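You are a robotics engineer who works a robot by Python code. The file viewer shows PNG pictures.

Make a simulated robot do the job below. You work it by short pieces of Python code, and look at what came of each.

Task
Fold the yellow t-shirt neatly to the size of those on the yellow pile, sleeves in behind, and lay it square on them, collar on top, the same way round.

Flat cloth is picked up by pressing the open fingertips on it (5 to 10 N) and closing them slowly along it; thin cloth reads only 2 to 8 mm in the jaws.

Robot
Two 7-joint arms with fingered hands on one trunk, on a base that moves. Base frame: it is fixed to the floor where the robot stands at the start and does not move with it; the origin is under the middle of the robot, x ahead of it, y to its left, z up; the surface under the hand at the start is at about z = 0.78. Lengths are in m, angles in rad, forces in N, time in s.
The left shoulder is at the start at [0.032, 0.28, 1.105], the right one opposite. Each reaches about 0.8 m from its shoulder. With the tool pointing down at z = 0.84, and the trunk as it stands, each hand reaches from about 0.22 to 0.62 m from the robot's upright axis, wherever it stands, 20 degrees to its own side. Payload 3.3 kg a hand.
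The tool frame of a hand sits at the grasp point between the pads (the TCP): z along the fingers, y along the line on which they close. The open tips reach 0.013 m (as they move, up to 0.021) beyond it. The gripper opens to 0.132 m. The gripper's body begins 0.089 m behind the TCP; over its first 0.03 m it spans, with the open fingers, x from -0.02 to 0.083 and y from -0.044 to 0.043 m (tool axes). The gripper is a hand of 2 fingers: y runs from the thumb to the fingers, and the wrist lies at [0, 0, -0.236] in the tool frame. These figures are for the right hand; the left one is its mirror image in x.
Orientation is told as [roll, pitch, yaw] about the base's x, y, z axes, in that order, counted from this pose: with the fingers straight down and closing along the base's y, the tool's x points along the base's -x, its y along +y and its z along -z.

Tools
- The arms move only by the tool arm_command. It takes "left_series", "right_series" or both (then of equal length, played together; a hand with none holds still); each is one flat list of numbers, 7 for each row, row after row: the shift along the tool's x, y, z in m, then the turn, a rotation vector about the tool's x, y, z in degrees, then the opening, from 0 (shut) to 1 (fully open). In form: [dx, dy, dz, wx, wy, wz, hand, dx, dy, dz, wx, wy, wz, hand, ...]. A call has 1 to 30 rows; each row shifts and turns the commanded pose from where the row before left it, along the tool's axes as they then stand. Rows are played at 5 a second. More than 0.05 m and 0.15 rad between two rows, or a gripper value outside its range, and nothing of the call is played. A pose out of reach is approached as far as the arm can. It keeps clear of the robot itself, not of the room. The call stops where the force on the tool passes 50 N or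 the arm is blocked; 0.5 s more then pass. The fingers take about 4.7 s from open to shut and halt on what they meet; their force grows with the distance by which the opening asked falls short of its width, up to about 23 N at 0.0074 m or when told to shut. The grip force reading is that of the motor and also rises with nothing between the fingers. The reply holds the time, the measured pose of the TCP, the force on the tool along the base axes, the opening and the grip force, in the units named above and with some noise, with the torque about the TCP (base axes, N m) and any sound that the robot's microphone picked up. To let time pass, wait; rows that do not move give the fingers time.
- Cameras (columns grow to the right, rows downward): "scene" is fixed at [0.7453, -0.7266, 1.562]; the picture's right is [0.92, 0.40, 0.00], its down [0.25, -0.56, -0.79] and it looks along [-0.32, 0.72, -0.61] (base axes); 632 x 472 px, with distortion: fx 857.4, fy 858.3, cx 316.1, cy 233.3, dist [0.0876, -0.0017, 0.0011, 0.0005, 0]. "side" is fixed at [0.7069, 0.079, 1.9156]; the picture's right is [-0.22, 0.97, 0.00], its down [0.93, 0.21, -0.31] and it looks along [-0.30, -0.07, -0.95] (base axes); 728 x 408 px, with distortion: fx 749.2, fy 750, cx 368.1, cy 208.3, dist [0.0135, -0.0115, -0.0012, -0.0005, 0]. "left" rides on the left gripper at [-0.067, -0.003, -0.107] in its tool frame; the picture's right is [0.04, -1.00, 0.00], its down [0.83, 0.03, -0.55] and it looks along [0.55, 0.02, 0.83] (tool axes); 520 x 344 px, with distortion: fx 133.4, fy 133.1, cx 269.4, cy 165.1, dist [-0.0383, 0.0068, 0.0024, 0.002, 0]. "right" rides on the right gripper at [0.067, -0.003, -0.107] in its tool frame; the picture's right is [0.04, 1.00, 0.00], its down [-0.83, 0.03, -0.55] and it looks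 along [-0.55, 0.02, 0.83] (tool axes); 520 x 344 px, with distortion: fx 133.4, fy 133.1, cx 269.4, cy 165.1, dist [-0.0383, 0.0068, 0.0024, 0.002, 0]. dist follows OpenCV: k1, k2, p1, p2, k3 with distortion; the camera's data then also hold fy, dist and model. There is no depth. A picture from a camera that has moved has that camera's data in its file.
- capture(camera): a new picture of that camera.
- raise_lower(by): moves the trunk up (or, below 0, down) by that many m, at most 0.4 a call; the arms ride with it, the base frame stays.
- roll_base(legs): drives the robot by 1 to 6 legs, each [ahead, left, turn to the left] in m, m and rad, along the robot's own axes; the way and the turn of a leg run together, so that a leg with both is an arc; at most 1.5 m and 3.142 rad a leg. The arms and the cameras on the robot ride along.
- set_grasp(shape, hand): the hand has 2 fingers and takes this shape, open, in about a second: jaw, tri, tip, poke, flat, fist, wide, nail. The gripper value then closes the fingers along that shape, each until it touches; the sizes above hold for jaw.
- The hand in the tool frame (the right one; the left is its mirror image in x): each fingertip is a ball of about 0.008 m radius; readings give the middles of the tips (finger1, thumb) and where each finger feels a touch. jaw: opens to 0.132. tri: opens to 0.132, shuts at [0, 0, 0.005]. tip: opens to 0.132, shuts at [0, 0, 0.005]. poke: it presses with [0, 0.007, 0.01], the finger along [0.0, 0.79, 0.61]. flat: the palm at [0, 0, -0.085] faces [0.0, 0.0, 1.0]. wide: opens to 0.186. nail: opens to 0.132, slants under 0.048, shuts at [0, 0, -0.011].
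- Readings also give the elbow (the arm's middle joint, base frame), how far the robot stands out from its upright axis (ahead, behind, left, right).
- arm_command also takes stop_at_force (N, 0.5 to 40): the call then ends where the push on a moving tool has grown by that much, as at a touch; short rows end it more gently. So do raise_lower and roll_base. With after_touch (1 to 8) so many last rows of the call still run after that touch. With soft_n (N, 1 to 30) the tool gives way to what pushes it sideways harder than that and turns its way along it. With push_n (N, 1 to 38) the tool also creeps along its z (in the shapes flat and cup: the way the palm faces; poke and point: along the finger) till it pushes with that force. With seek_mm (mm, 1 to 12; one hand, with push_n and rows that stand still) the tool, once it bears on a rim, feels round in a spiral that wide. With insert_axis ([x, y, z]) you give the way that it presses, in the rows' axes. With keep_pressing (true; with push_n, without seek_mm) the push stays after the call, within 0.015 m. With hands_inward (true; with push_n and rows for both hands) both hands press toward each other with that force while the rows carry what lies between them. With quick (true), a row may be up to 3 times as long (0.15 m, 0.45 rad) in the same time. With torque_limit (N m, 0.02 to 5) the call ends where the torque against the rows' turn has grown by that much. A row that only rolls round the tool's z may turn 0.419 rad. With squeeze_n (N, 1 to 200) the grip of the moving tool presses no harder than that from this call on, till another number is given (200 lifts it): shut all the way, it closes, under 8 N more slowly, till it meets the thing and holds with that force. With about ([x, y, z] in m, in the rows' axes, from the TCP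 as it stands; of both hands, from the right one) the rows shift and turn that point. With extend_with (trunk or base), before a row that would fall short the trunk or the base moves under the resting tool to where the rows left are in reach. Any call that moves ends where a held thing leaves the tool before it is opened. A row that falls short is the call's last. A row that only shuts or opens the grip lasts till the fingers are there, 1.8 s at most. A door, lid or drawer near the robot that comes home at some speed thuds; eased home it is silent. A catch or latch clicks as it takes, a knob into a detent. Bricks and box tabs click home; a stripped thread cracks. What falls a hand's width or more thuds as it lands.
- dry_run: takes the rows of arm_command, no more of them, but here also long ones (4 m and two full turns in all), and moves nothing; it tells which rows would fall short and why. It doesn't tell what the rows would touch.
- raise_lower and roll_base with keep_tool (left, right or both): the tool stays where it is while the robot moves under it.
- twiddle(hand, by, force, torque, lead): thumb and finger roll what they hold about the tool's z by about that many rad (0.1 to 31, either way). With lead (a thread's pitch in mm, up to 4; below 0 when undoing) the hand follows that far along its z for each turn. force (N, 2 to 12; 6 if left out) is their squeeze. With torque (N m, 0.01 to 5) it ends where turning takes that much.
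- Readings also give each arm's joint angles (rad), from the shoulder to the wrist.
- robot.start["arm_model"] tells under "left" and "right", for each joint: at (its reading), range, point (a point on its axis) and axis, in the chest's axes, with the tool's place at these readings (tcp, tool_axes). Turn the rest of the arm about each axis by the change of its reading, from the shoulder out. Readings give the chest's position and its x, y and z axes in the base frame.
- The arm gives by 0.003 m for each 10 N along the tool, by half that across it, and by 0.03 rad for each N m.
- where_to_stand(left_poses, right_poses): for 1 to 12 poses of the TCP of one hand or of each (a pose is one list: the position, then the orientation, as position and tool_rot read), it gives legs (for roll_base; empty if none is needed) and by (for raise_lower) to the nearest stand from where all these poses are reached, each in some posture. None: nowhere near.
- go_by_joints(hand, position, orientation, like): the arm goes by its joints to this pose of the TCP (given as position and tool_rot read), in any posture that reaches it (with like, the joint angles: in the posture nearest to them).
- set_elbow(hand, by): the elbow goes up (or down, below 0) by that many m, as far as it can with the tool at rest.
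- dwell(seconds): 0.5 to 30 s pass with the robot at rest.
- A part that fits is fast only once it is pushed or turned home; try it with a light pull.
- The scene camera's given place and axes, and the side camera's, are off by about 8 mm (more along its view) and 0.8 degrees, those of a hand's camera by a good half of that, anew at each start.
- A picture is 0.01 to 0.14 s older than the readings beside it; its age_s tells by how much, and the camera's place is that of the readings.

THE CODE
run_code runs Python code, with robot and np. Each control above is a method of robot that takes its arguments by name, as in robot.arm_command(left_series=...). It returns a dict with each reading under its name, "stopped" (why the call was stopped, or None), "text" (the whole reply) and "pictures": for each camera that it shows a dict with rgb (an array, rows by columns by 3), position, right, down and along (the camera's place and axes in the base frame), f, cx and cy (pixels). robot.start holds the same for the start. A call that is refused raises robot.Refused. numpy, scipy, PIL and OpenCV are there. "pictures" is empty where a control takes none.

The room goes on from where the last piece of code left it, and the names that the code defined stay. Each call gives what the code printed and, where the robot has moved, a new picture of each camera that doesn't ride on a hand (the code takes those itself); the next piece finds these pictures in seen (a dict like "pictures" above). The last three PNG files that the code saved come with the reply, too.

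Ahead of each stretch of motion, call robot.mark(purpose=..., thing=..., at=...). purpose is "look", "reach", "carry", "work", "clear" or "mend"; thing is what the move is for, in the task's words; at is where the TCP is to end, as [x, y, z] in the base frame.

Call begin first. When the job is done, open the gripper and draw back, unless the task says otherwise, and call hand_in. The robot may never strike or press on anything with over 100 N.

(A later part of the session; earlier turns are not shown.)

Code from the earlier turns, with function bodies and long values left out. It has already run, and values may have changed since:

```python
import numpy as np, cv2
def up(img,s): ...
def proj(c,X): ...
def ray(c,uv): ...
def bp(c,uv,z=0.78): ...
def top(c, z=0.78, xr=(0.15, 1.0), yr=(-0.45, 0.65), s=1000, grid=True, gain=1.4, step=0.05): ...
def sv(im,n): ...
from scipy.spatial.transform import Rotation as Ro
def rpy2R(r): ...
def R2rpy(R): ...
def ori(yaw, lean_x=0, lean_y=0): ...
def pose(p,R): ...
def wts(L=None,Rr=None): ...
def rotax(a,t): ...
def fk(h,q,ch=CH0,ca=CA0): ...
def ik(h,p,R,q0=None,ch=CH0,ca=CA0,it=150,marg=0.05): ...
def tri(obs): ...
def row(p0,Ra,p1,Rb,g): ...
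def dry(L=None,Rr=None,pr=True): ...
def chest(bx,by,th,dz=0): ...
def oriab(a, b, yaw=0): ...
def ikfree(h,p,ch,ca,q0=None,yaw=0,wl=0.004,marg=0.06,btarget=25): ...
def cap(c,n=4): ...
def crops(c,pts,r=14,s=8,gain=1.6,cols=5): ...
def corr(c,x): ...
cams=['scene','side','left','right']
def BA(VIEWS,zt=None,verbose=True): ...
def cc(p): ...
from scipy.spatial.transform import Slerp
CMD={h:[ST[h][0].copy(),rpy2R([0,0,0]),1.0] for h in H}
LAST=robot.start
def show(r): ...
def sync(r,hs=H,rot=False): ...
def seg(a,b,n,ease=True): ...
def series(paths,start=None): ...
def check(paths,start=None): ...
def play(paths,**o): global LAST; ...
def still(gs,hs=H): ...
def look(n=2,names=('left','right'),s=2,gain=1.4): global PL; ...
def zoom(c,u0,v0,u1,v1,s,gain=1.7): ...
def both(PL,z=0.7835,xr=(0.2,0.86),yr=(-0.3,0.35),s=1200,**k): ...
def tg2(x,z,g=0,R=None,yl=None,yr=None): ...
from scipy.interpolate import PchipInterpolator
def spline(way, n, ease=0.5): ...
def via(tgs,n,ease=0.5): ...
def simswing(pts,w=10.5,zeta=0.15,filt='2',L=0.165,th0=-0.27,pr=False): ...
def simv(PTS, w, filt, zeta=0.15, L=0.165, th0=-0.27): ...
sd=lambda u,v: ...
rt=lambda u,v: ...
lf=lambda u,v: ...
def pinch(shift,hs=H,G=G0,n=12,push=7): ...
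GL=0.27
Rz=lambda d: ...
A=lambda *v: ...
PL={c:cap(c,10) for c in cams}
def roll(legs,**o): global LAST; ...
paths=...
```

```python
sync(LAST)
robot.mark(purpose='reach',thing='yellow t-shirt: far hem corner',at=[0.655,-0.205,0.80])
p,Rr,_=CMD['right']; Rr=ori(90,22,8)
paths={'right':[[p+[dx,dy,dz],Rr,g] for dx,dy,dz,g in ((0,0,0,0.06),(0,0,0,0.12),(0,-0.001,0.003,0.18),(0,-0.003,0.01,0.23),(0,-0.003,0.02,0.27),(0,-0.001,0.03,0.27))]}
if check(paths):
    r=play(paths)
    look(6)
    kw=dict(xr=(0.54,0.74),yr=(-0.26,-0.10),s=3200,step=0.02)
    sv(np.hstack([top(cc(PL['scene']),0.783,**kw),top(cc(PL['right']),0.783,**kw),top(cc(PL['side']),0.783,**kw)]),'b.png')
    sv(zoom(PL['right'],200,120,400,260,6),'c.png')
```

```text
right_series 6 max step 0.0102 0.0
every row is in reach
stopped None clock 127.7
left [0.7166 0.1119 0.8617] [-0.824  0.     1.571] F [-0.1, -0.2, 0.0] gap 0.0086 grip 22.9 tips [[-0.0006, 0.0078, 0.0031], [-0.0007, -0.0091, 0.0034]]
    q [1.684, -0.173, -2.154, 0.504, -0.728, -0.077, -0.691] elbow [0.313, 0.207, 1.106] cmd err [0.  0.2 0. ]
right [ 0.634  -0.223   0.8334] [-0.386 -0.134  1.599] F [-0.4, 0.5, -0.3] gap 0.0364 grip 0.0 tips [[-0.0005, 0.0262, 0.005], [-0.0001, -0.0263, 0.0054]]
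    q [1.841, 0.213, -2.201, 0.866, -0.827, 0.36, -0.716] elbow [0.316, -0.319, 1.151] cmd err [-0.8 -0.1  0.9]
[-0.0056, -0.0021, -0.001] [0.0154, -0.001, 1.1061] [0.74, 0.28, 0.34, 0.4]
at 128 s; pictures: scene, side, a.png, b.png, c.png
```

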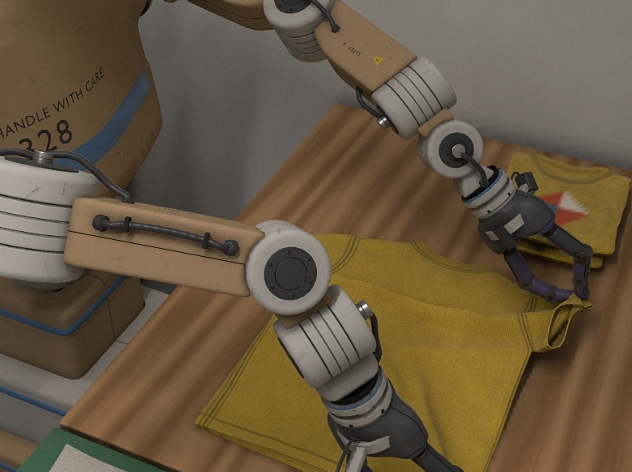

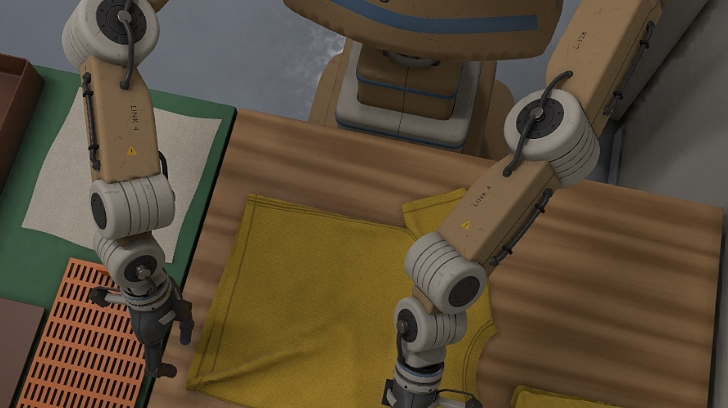

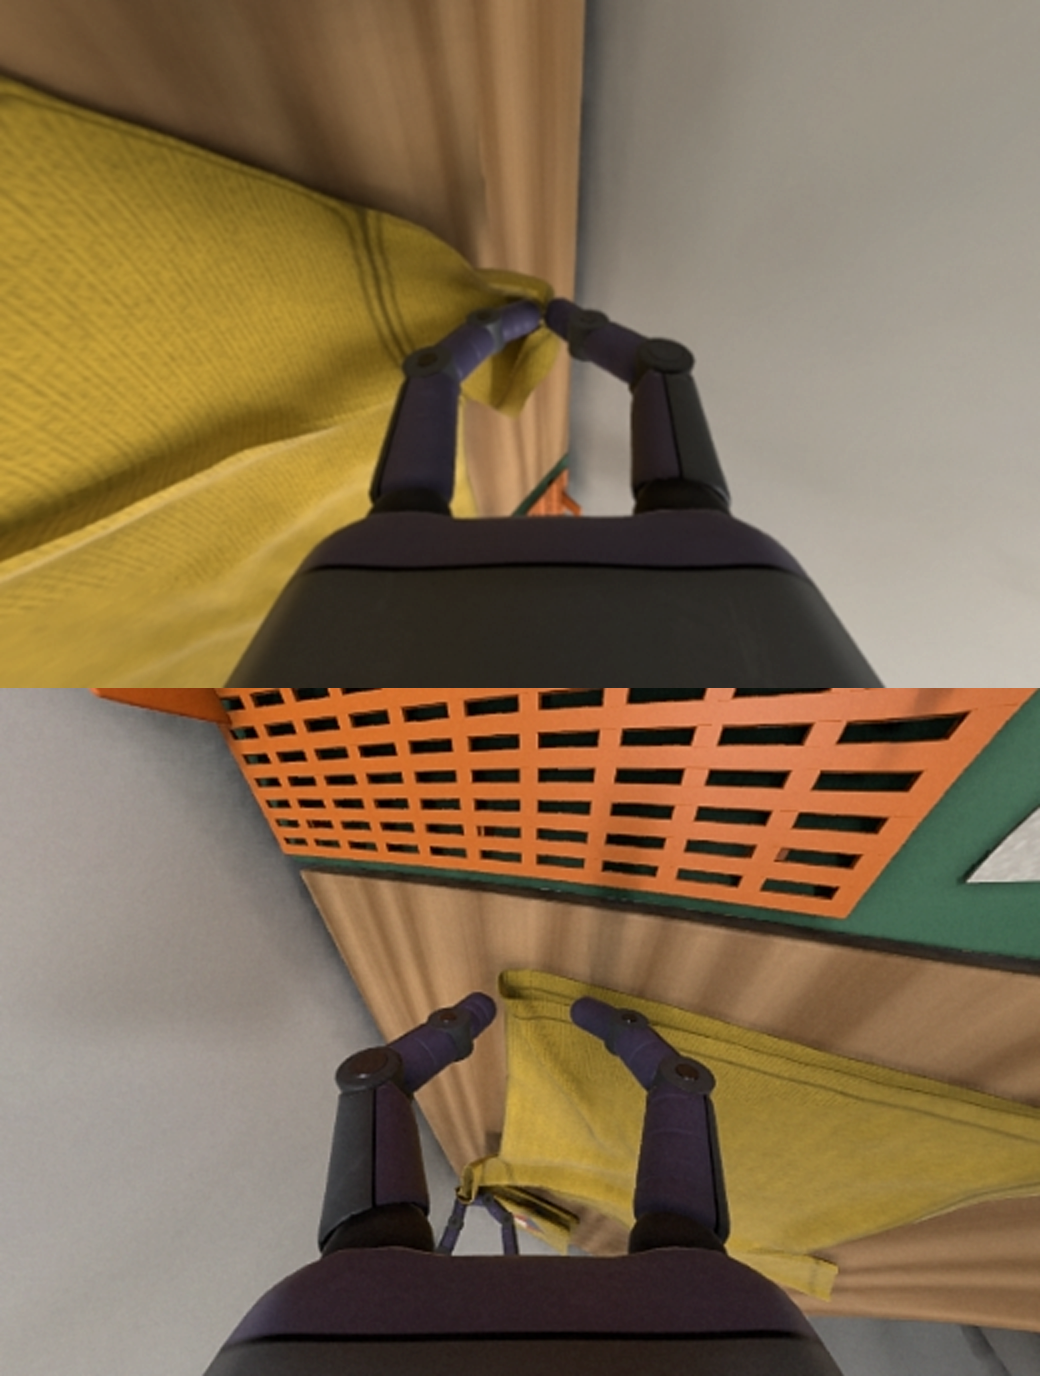

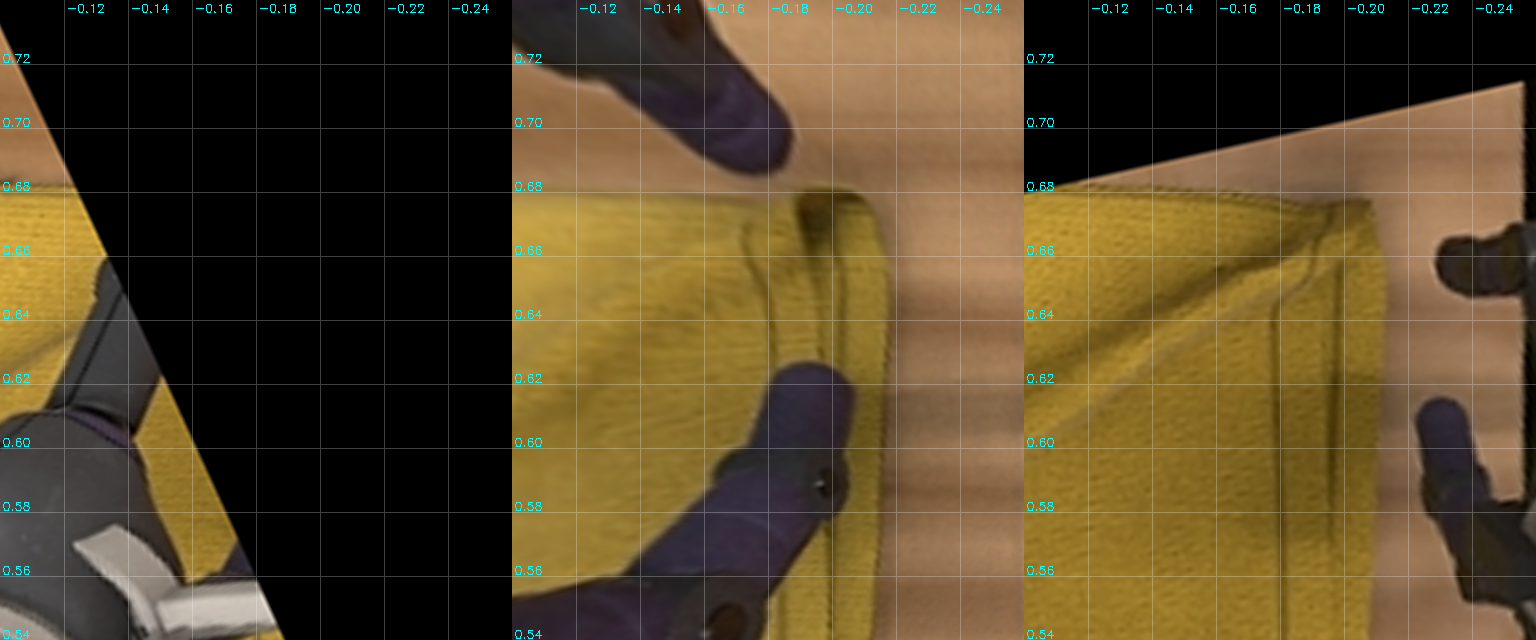

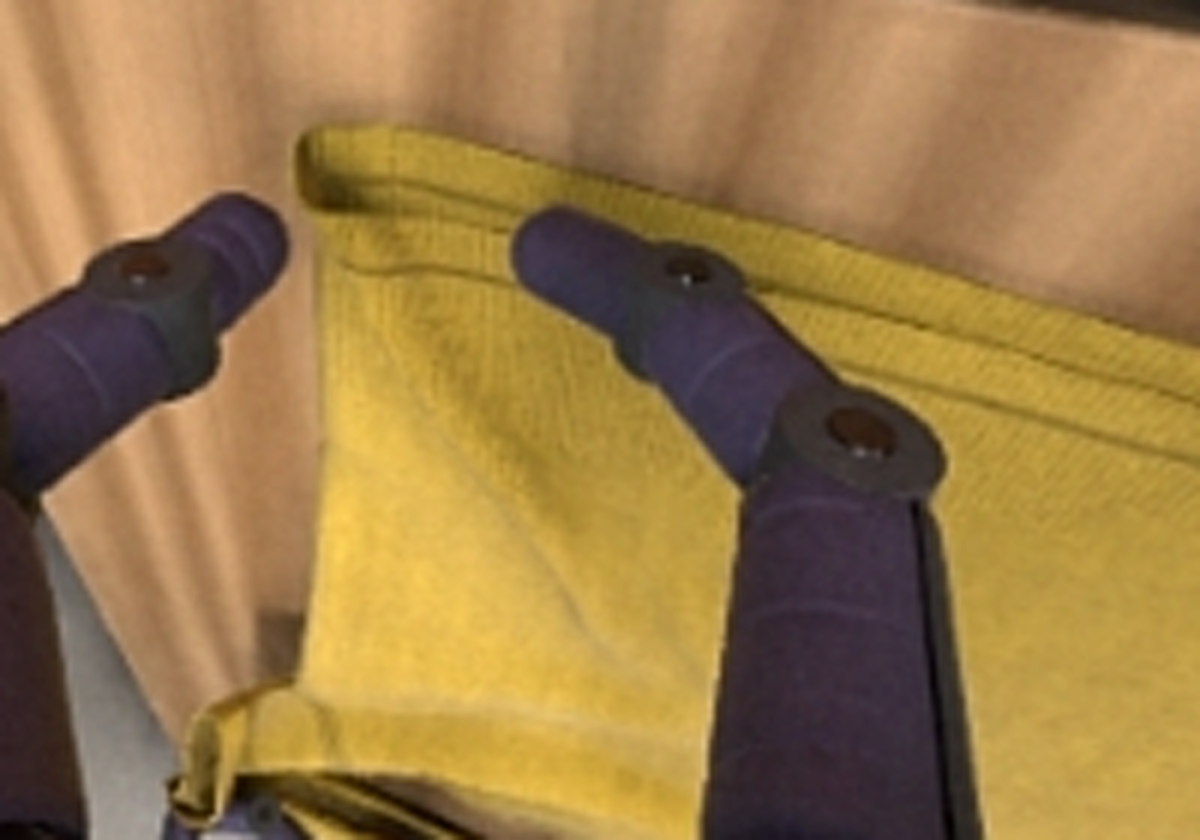

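```python
sync(LAST)
RA=ori(0,28)
paths={'right':spline([CMD['right'],[A(0.648,-0.19,0.842),ori(30,26,2),GL],[A(0.660,-0.169,0.825),RA,GL],[A(0.6615,-0.168,0.7975),RA,GL]],18,ease=0.3)}
if check(paths):
    r=play(paths)
    look(3)
    kw=dict(xr=(0.54,0.74),yr=(-0.26,-0.10),s=3200,step=0.02)
    sv(np.hstack([top(cc(PL['right']),0.783,**kw),top(cc(PL['side']),0.783,**kw)]),'b.png')
```

```text
right_series 18 max step 0.0071 0.163
every row is in reach
Traceback (most recent call last):
  File "code50", line 6, in <module>
    r=play(paths)
  File "code10", line 38, in play
    r=robot.arm_command(**series(paths),**o); LAST=r
Refused: row 5 steps farther than a row can; nothing moved
at 128 s; pictures: scene, side
```

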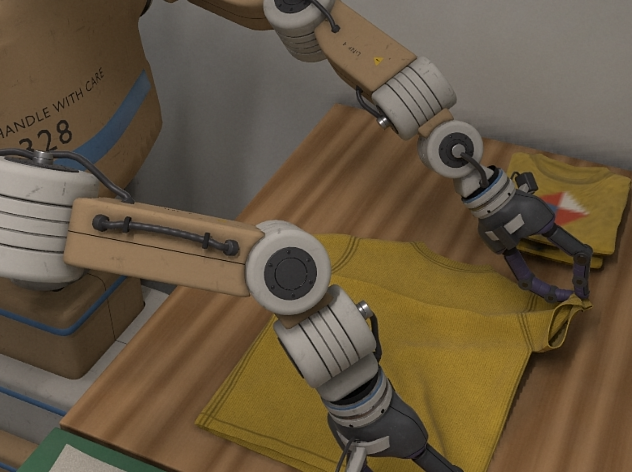

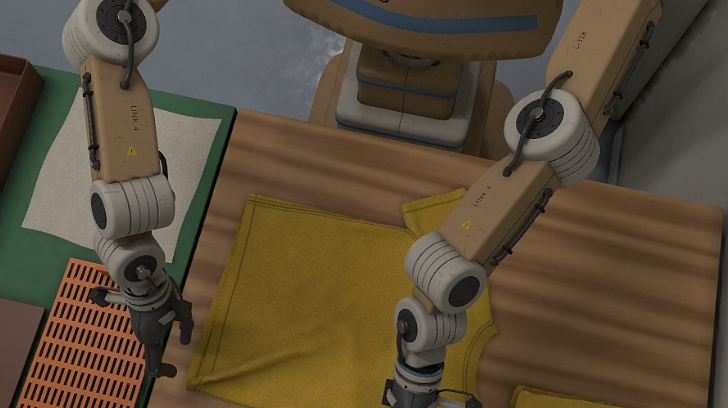

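```python
def flow(ways,v=0.025,w=0.13,ease=0.35,start=None,dg=0.06):
    # ways: {hand:[waypoints]} of equal count; timing shared between the hands
    hs=list(ways); W={h:[(start or CMD)[h]]+ways[h] for h in hs}; K=len(W[hs[0]])
    c=np.zeros(K-1)
    for h in hs:
        for i in range(K-1):
            a,b=W[h][i],W[h][i+1]
            c[i]=max(c[i],np.linalg.norm(np.array(a[0])-b[0])/v,Ro.from_matrix(a[1].T@b[1]).magnitude()/w,abs(a[2]-b[2])/dg,0.3)
    s=np.r_[0,np.cumsum(c)]; s/=s[-1]; n=int(np.ceil(c.sum()*(1+0.5*ease)))
    out={}
    for h in hs:
        f=PchipInterpolator(s,np.array([q[0] for q in W[h]],float)); sl=Slerp(s,Ro.from_matrix([q[1] for q in W[h]])); out[h]=[]
        for i in range(1,n+1):
            t=i/n; t=min(1,(1-ease)*t+ease*(3*t*t-2*t**3))
            out[h].append([f(t),sl(t).as_matrix(),float(np.interp(t,s,[q[2] for q in W[h]]))])
    return out
paths=flow({'right':[[A(0.648,-0.19,0.84),ori(40,26,3),GL],[A(0.660,-0.169,0.822),RA,GL],[A(0.6615,-0.168,0.7975),RA,GL]]},v=0.008,w=0.14)
if check(paths):
    r=play(paths)
    r=pinch({'right':[0,0,0]},hs=['right'],G=GL,n=14,push=6)
    look(4)
    kw=dict(xr=(0.54,0.74),yr=(-0.26,-0.10),s=3200,step=0.02)
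    sv(np.hstack([top(cc(PL['right']),0.783,**kw),top(cc(PL['side']),0.783,**kw)]),'b.png')
```

```text
right_series 17 max step 0.0069 0.137
every row is in reach
stopped None clock 131.9
left [0.7173 0.1127 0.8619] [-0.824  0.     1.571] F [-0.1, -0.2, -0.3] gap 0.0086 grip 22.9 tips [[-0.0006, 0.0078, 0.0031], [-0.0007, -0.0091, 0.0034]]
    q [1.681, -0.178, -2.155, 0.492, -0.728, -0.07, -0.695] elbow [0.312, 0.206, 1.106] cmd err [0.7 0.8 0.2]
right [ 0.6647 -0.1663  0.7965] [-0.003 -0.487  0.005] F [-0.4, 0.1, 0.4] gap 0.0364 grip 0.1 tips [[-0.0005, 0.0262, 0.005], [-0.0001, -0.0263, 0.0054]]
    q [1.609, -0.185, -2.3, 0.286, -0.864, 0.365, 0.796] elbow [0.311, -0.206, 1.082] cmd err [ 3.2  1.7 -1. ]
[-0.0056, -0.0021, -0.001] [0.0154, -0.0003, 1.1065] [0.74, 0.28, 0.34, 0.34]
stopped None clock 139.2
left [0.7164 0.113  0.8621] [-0.824  0.     1.571] F [-0.3, -0.4, -0.1] gap 0.0086 grip 23.0 tips [[-0.0006, 0.0078, 0.0031], [-0.0007, -0.0091, 0.0034]]
    q [1.681, -0.175, -2.155, 0.497, -0.728, -0.072, -0.695] elbow [0.312, 0.206, 1.106] cmd err [-0.2  1.1  0.4]
right [ 0.6686 -0.1665  0.7921] [-0.005 -0.49   0.007] F [-0.2, 0.3, 6.4] gap 0.0094 grip 22.9 tips [[-0.0004, 0.007, 0.0022], [0.0005, -0.0088, 0.002]]
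    q [1.593, -0.208, -2.471, 0.272, -0.768, 0.471, 0.927] elbow [0.31, -0.203, 1.074] cmd err [ 7.1  1.5 -5.4]
[-0.0056, -0.0021, -0.001] [0.0146, -0.0001, 1.1065] [0.74, 0.28, 0.34, 0.34]
at 139 s; pictures: scene, side, a.png, b.png
```

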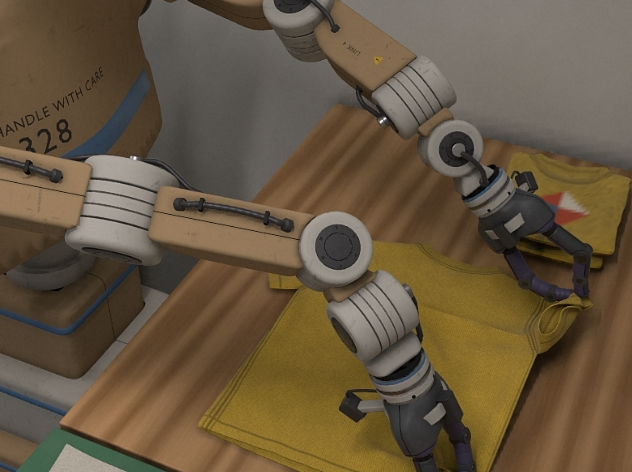

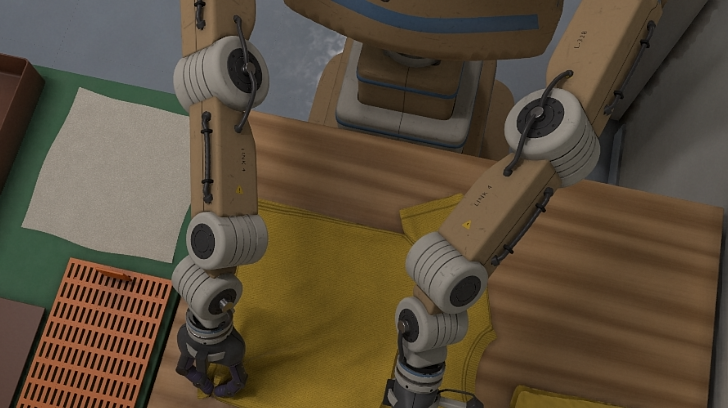

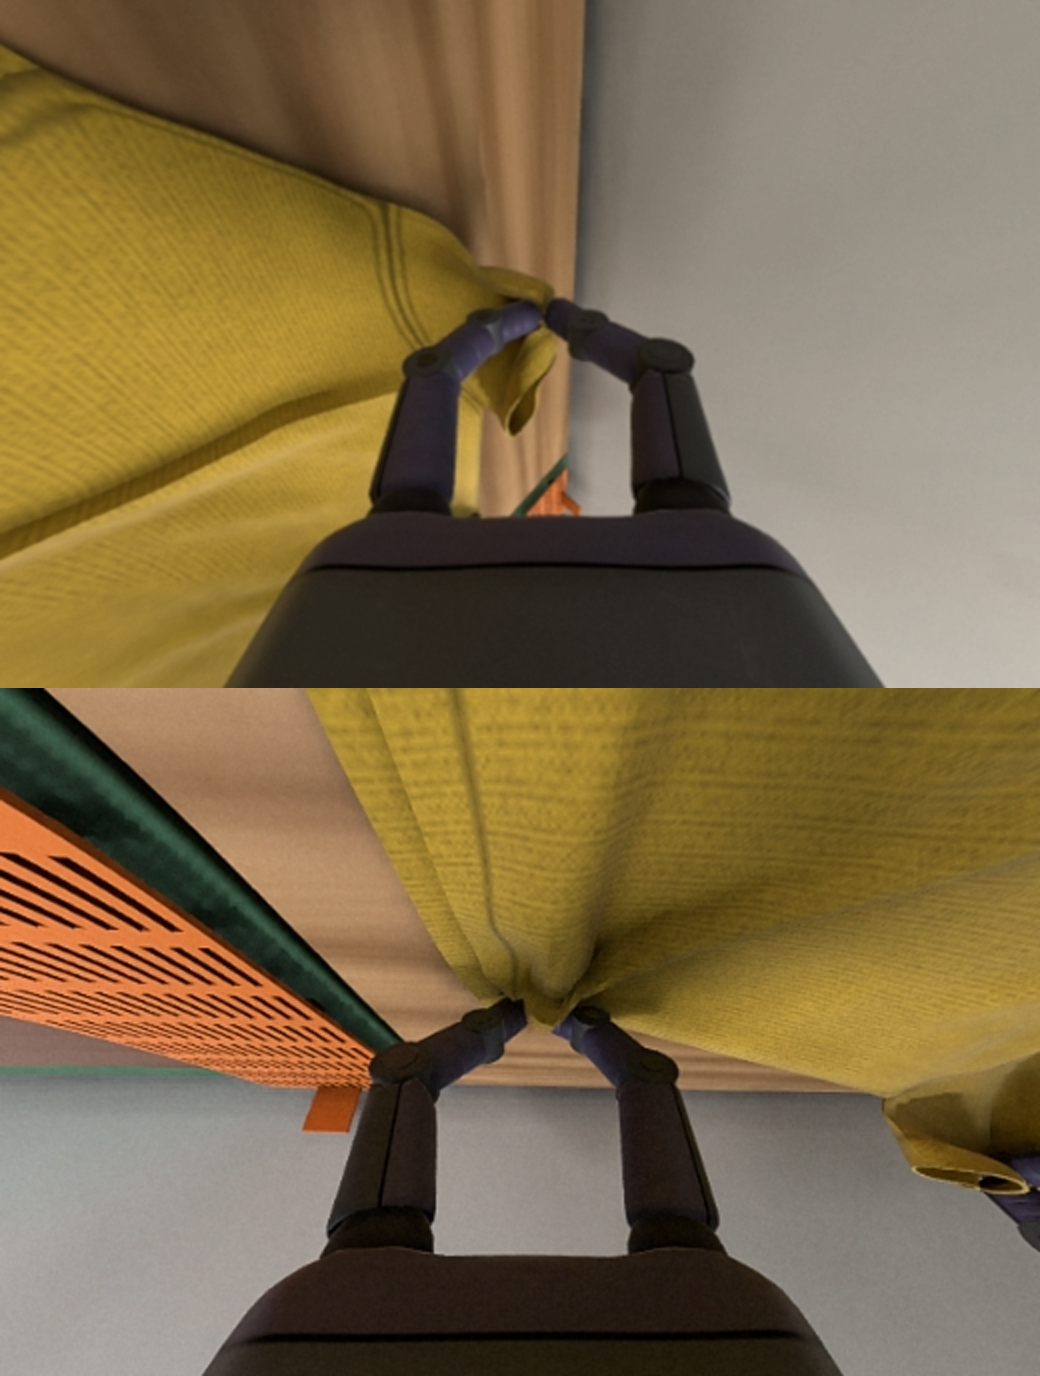

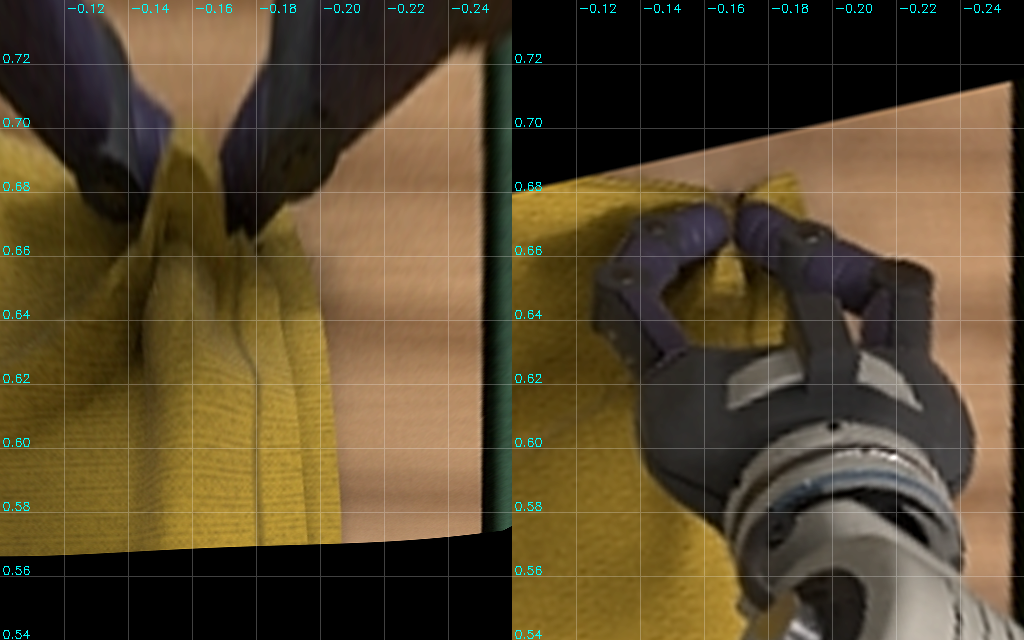

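```python
sync(LAST)
PL={c:cap(c,6) for c in cams}
sv(both(PL,xr=(0.24,0.76),yr=(-0.26,0.26),s=1500,step=0.05),'a.png')
```

```text
at 139 s; pictures: a.png
```

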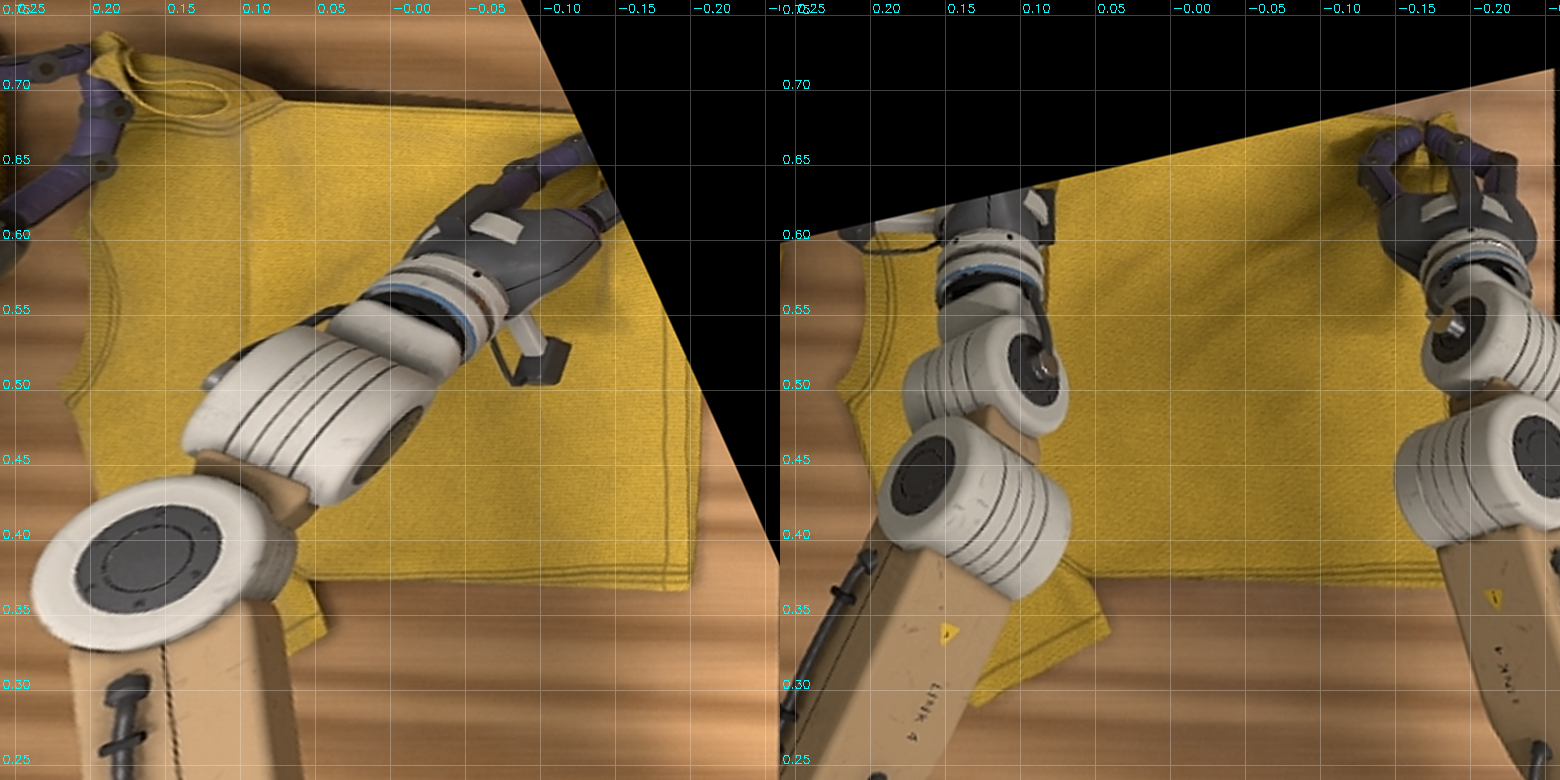

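```python
robot.mark(purpose='work',thing='yellow t-shirt: fold the far side and sleeve onto the back',at=[0.50,0.125,0.805])
paths=flow({'left':[[A(0.685,0.114,0.895),ori(90,42),0],[A(0.63,0.117,0.91),ori(90,32),0],[A(0.565,0.121,0.872),ori(90,20),0],[A(0.515,0.124,0.822),ori(90,10),0]],
            'right':[[A(0.652,-0.166,0.826),RA,0],[A(0.622,-0.165,0.842),RA,0],[A(0.595,-0.164,0.833),RA,0],[A(0.575,-0.163,0.814),RA,0]]},v=0.018)
if check(paths):
    r=play(paths)
    look(4)
    sv(both(PL,xr=(0.24,0.76),yr=(-0.26,0.26),s=1500,step=0.05),'b.png')
    sv(zoom(PL['scene'],250,180,560,472,3.5),'c.png')
```

```text
left_series 17 max step 0.0182 0.051
right_series 17 max step 0.0109 0.0
every row is in reach
stopped None clock 143.6
left [0.5135 0.1242 0.8219] [-0.175  0.002  1.571] F [0.2, -0.2, 0.1] gap 0.0086 grip 22.9 tips [[-0.0006, 0.0078, 0.0031], [-0.0007, -0.0091, 0.0034]]
    q [1.864, 0.052, -1.983, 1.161, -1.213, 0.211, -0.433] elbow [0.316, 0.269, 1.164] cmd err [-1.5  0.2 -0.1]
right [ 0.5728 -0.1642  0.8116] [ 0.    -0.489 -0.004] F [-0.5, 0.8, 0.0] gap 0.0094 grip 23.4 tips [[-0.0004, 0.007, 0.0022], [0.0005, -0.0088, 0.002]]
    q [1.803, 0.229, -1.981, 1.353, -1.037, -0.204, 1.136] elbow [0.316, -0.321, 1.146] cmd err [-2.2 -1.2 -2.4]
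[-0.0056, -0.0021, -0.001] [0.015, -0.0004, 1.1064] [0.59, 0.28, 0.34, 0.39]
at 144 s; pictures: scene, side, a.png, b.png, c.png
```

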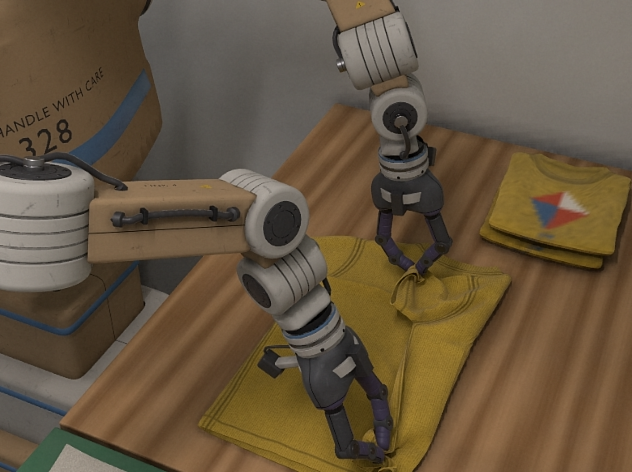

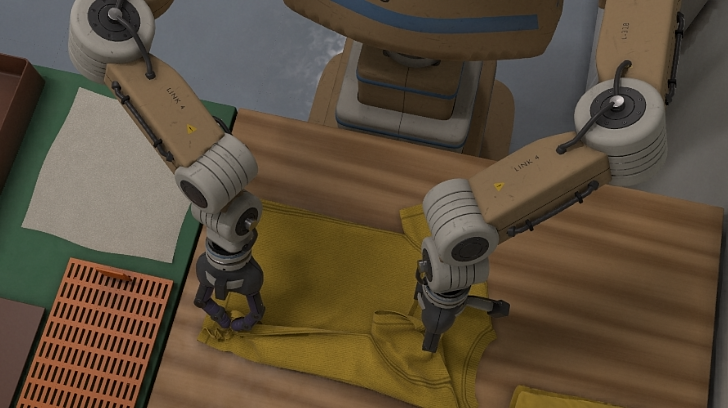

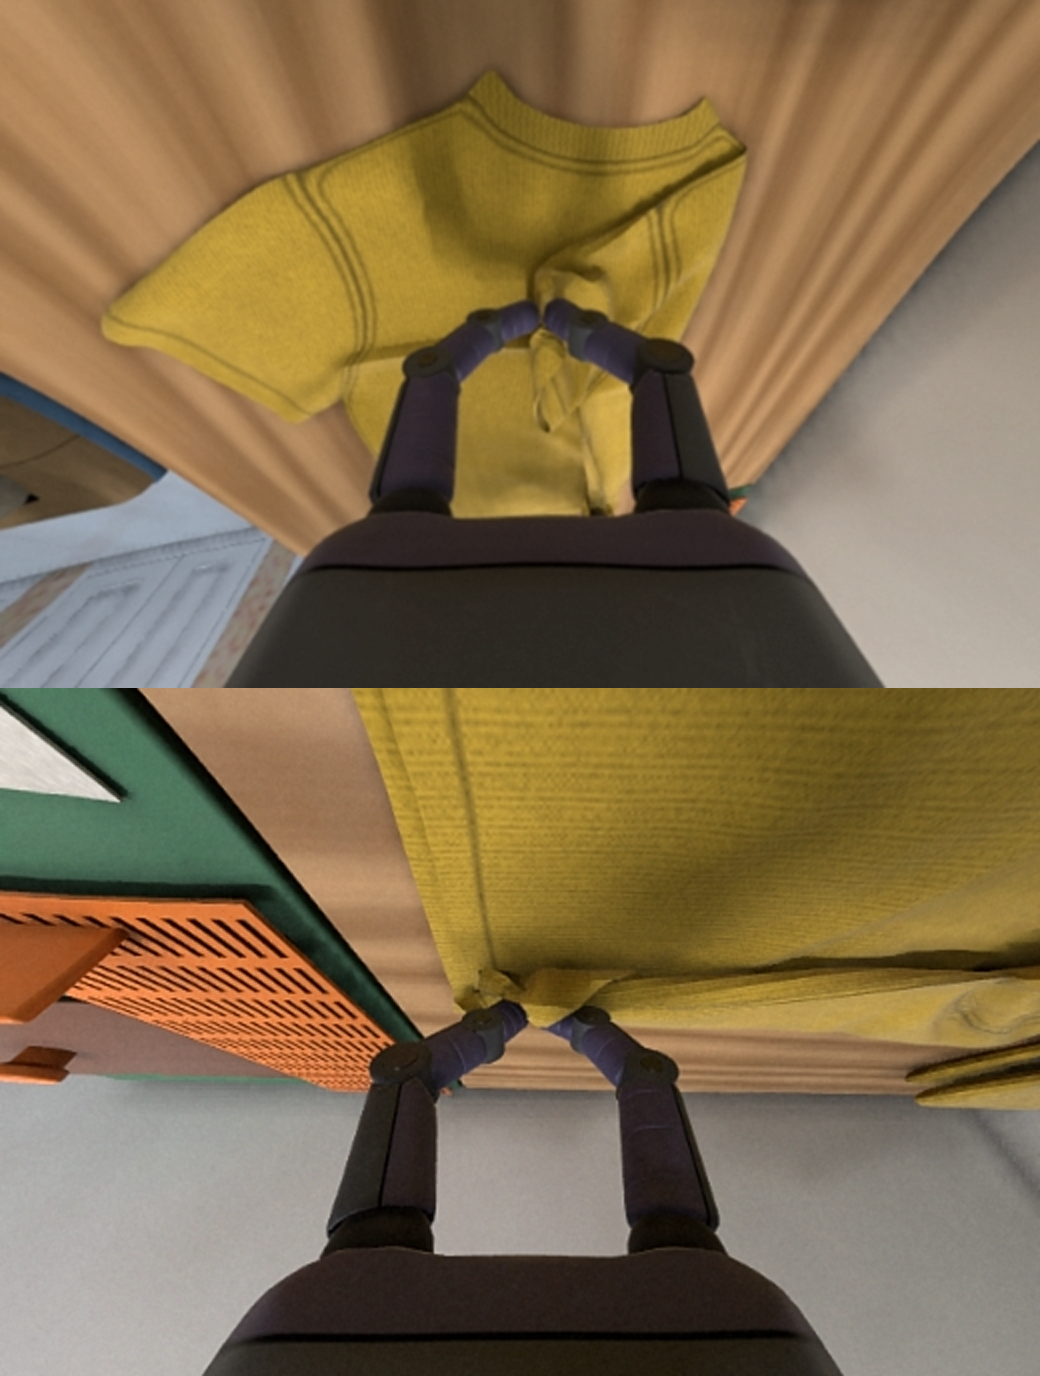

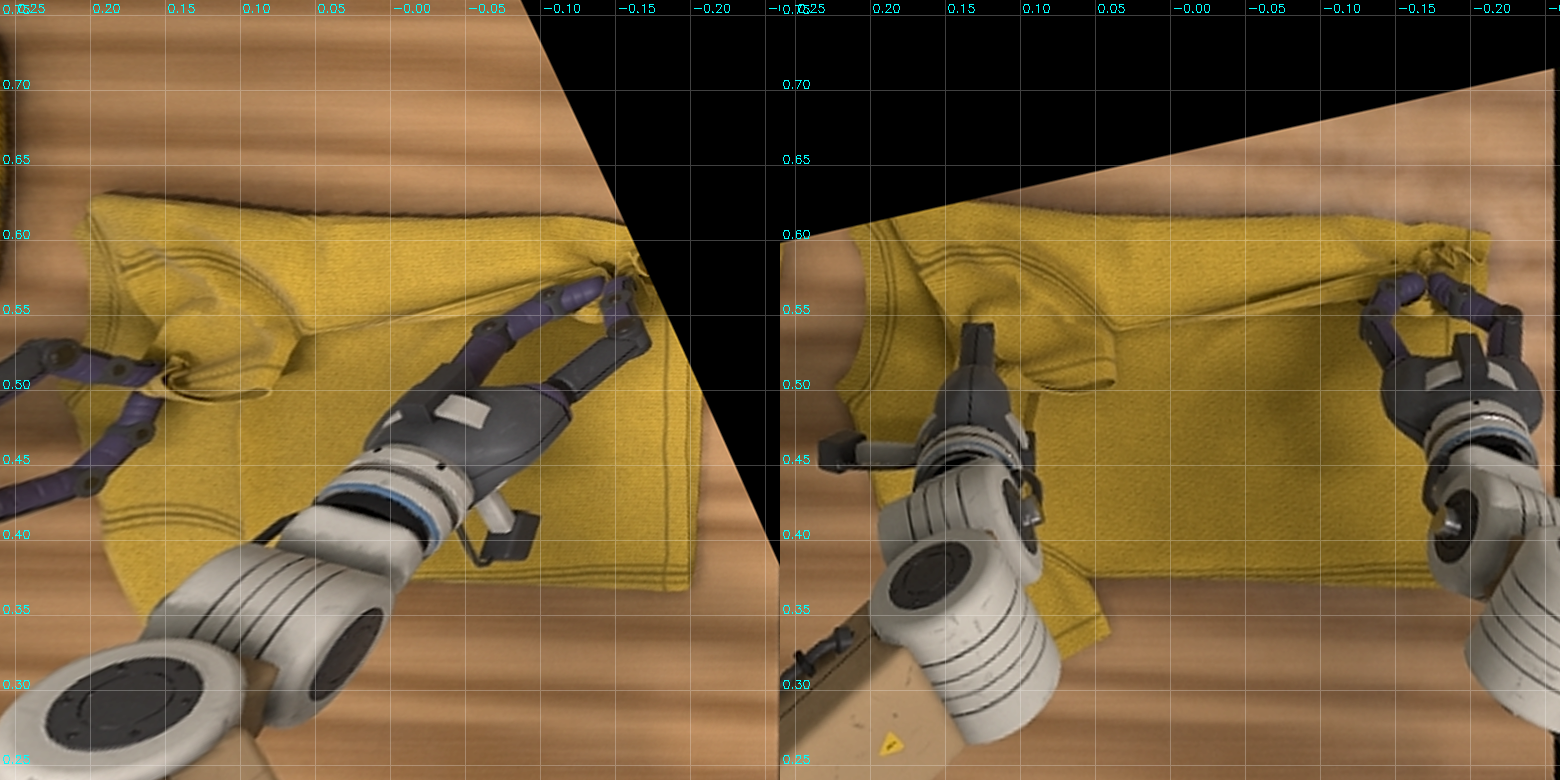

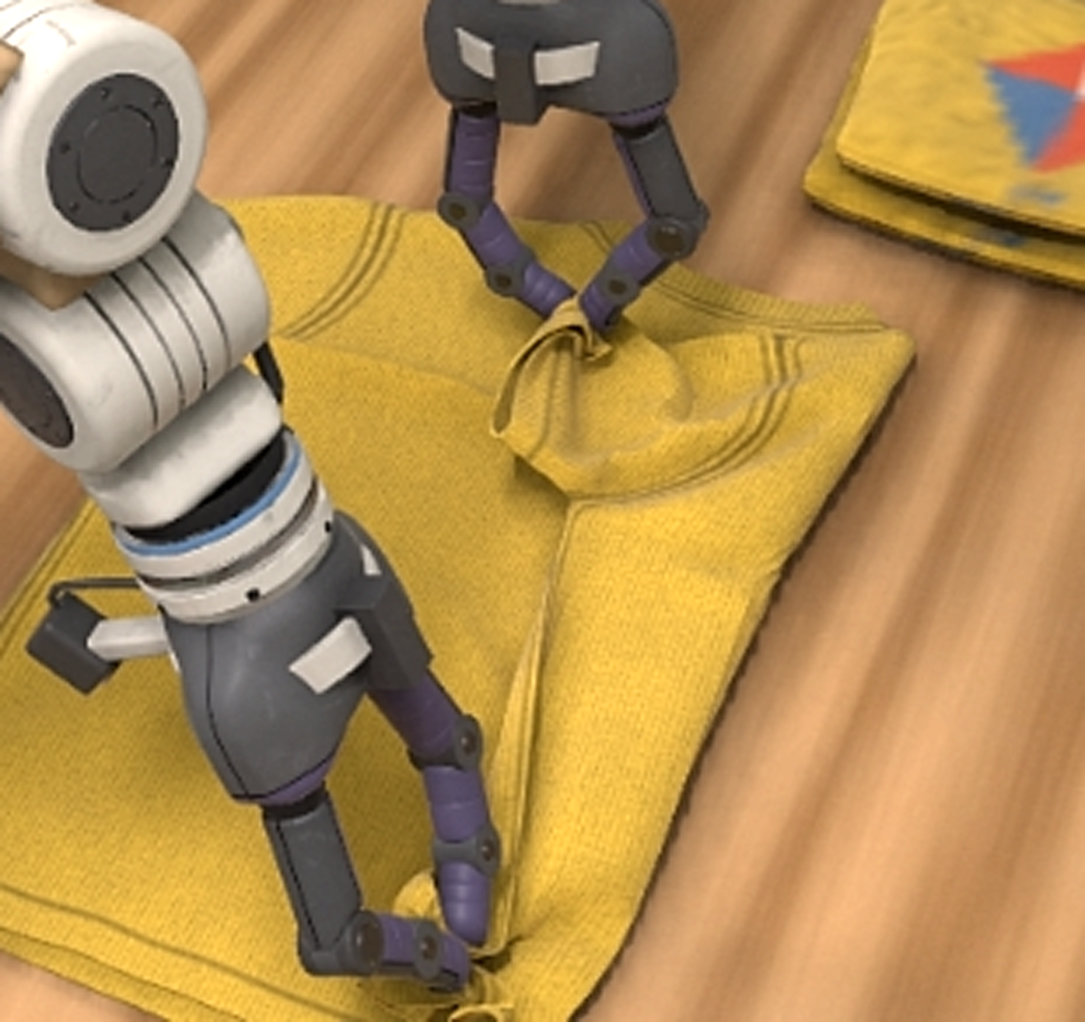

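```python
look(3)
sv(both(PL,xr=(0.22,0.80),yr=(-0.28,0.30),s=1400),'b.png')
sv(np.clip(up(PL['scene']['rgb'],2)*1.3,0,255).astype(np.uint8),'c.png')
```

```text
at 144 s; pictures: a.png, b.png, c.png
```

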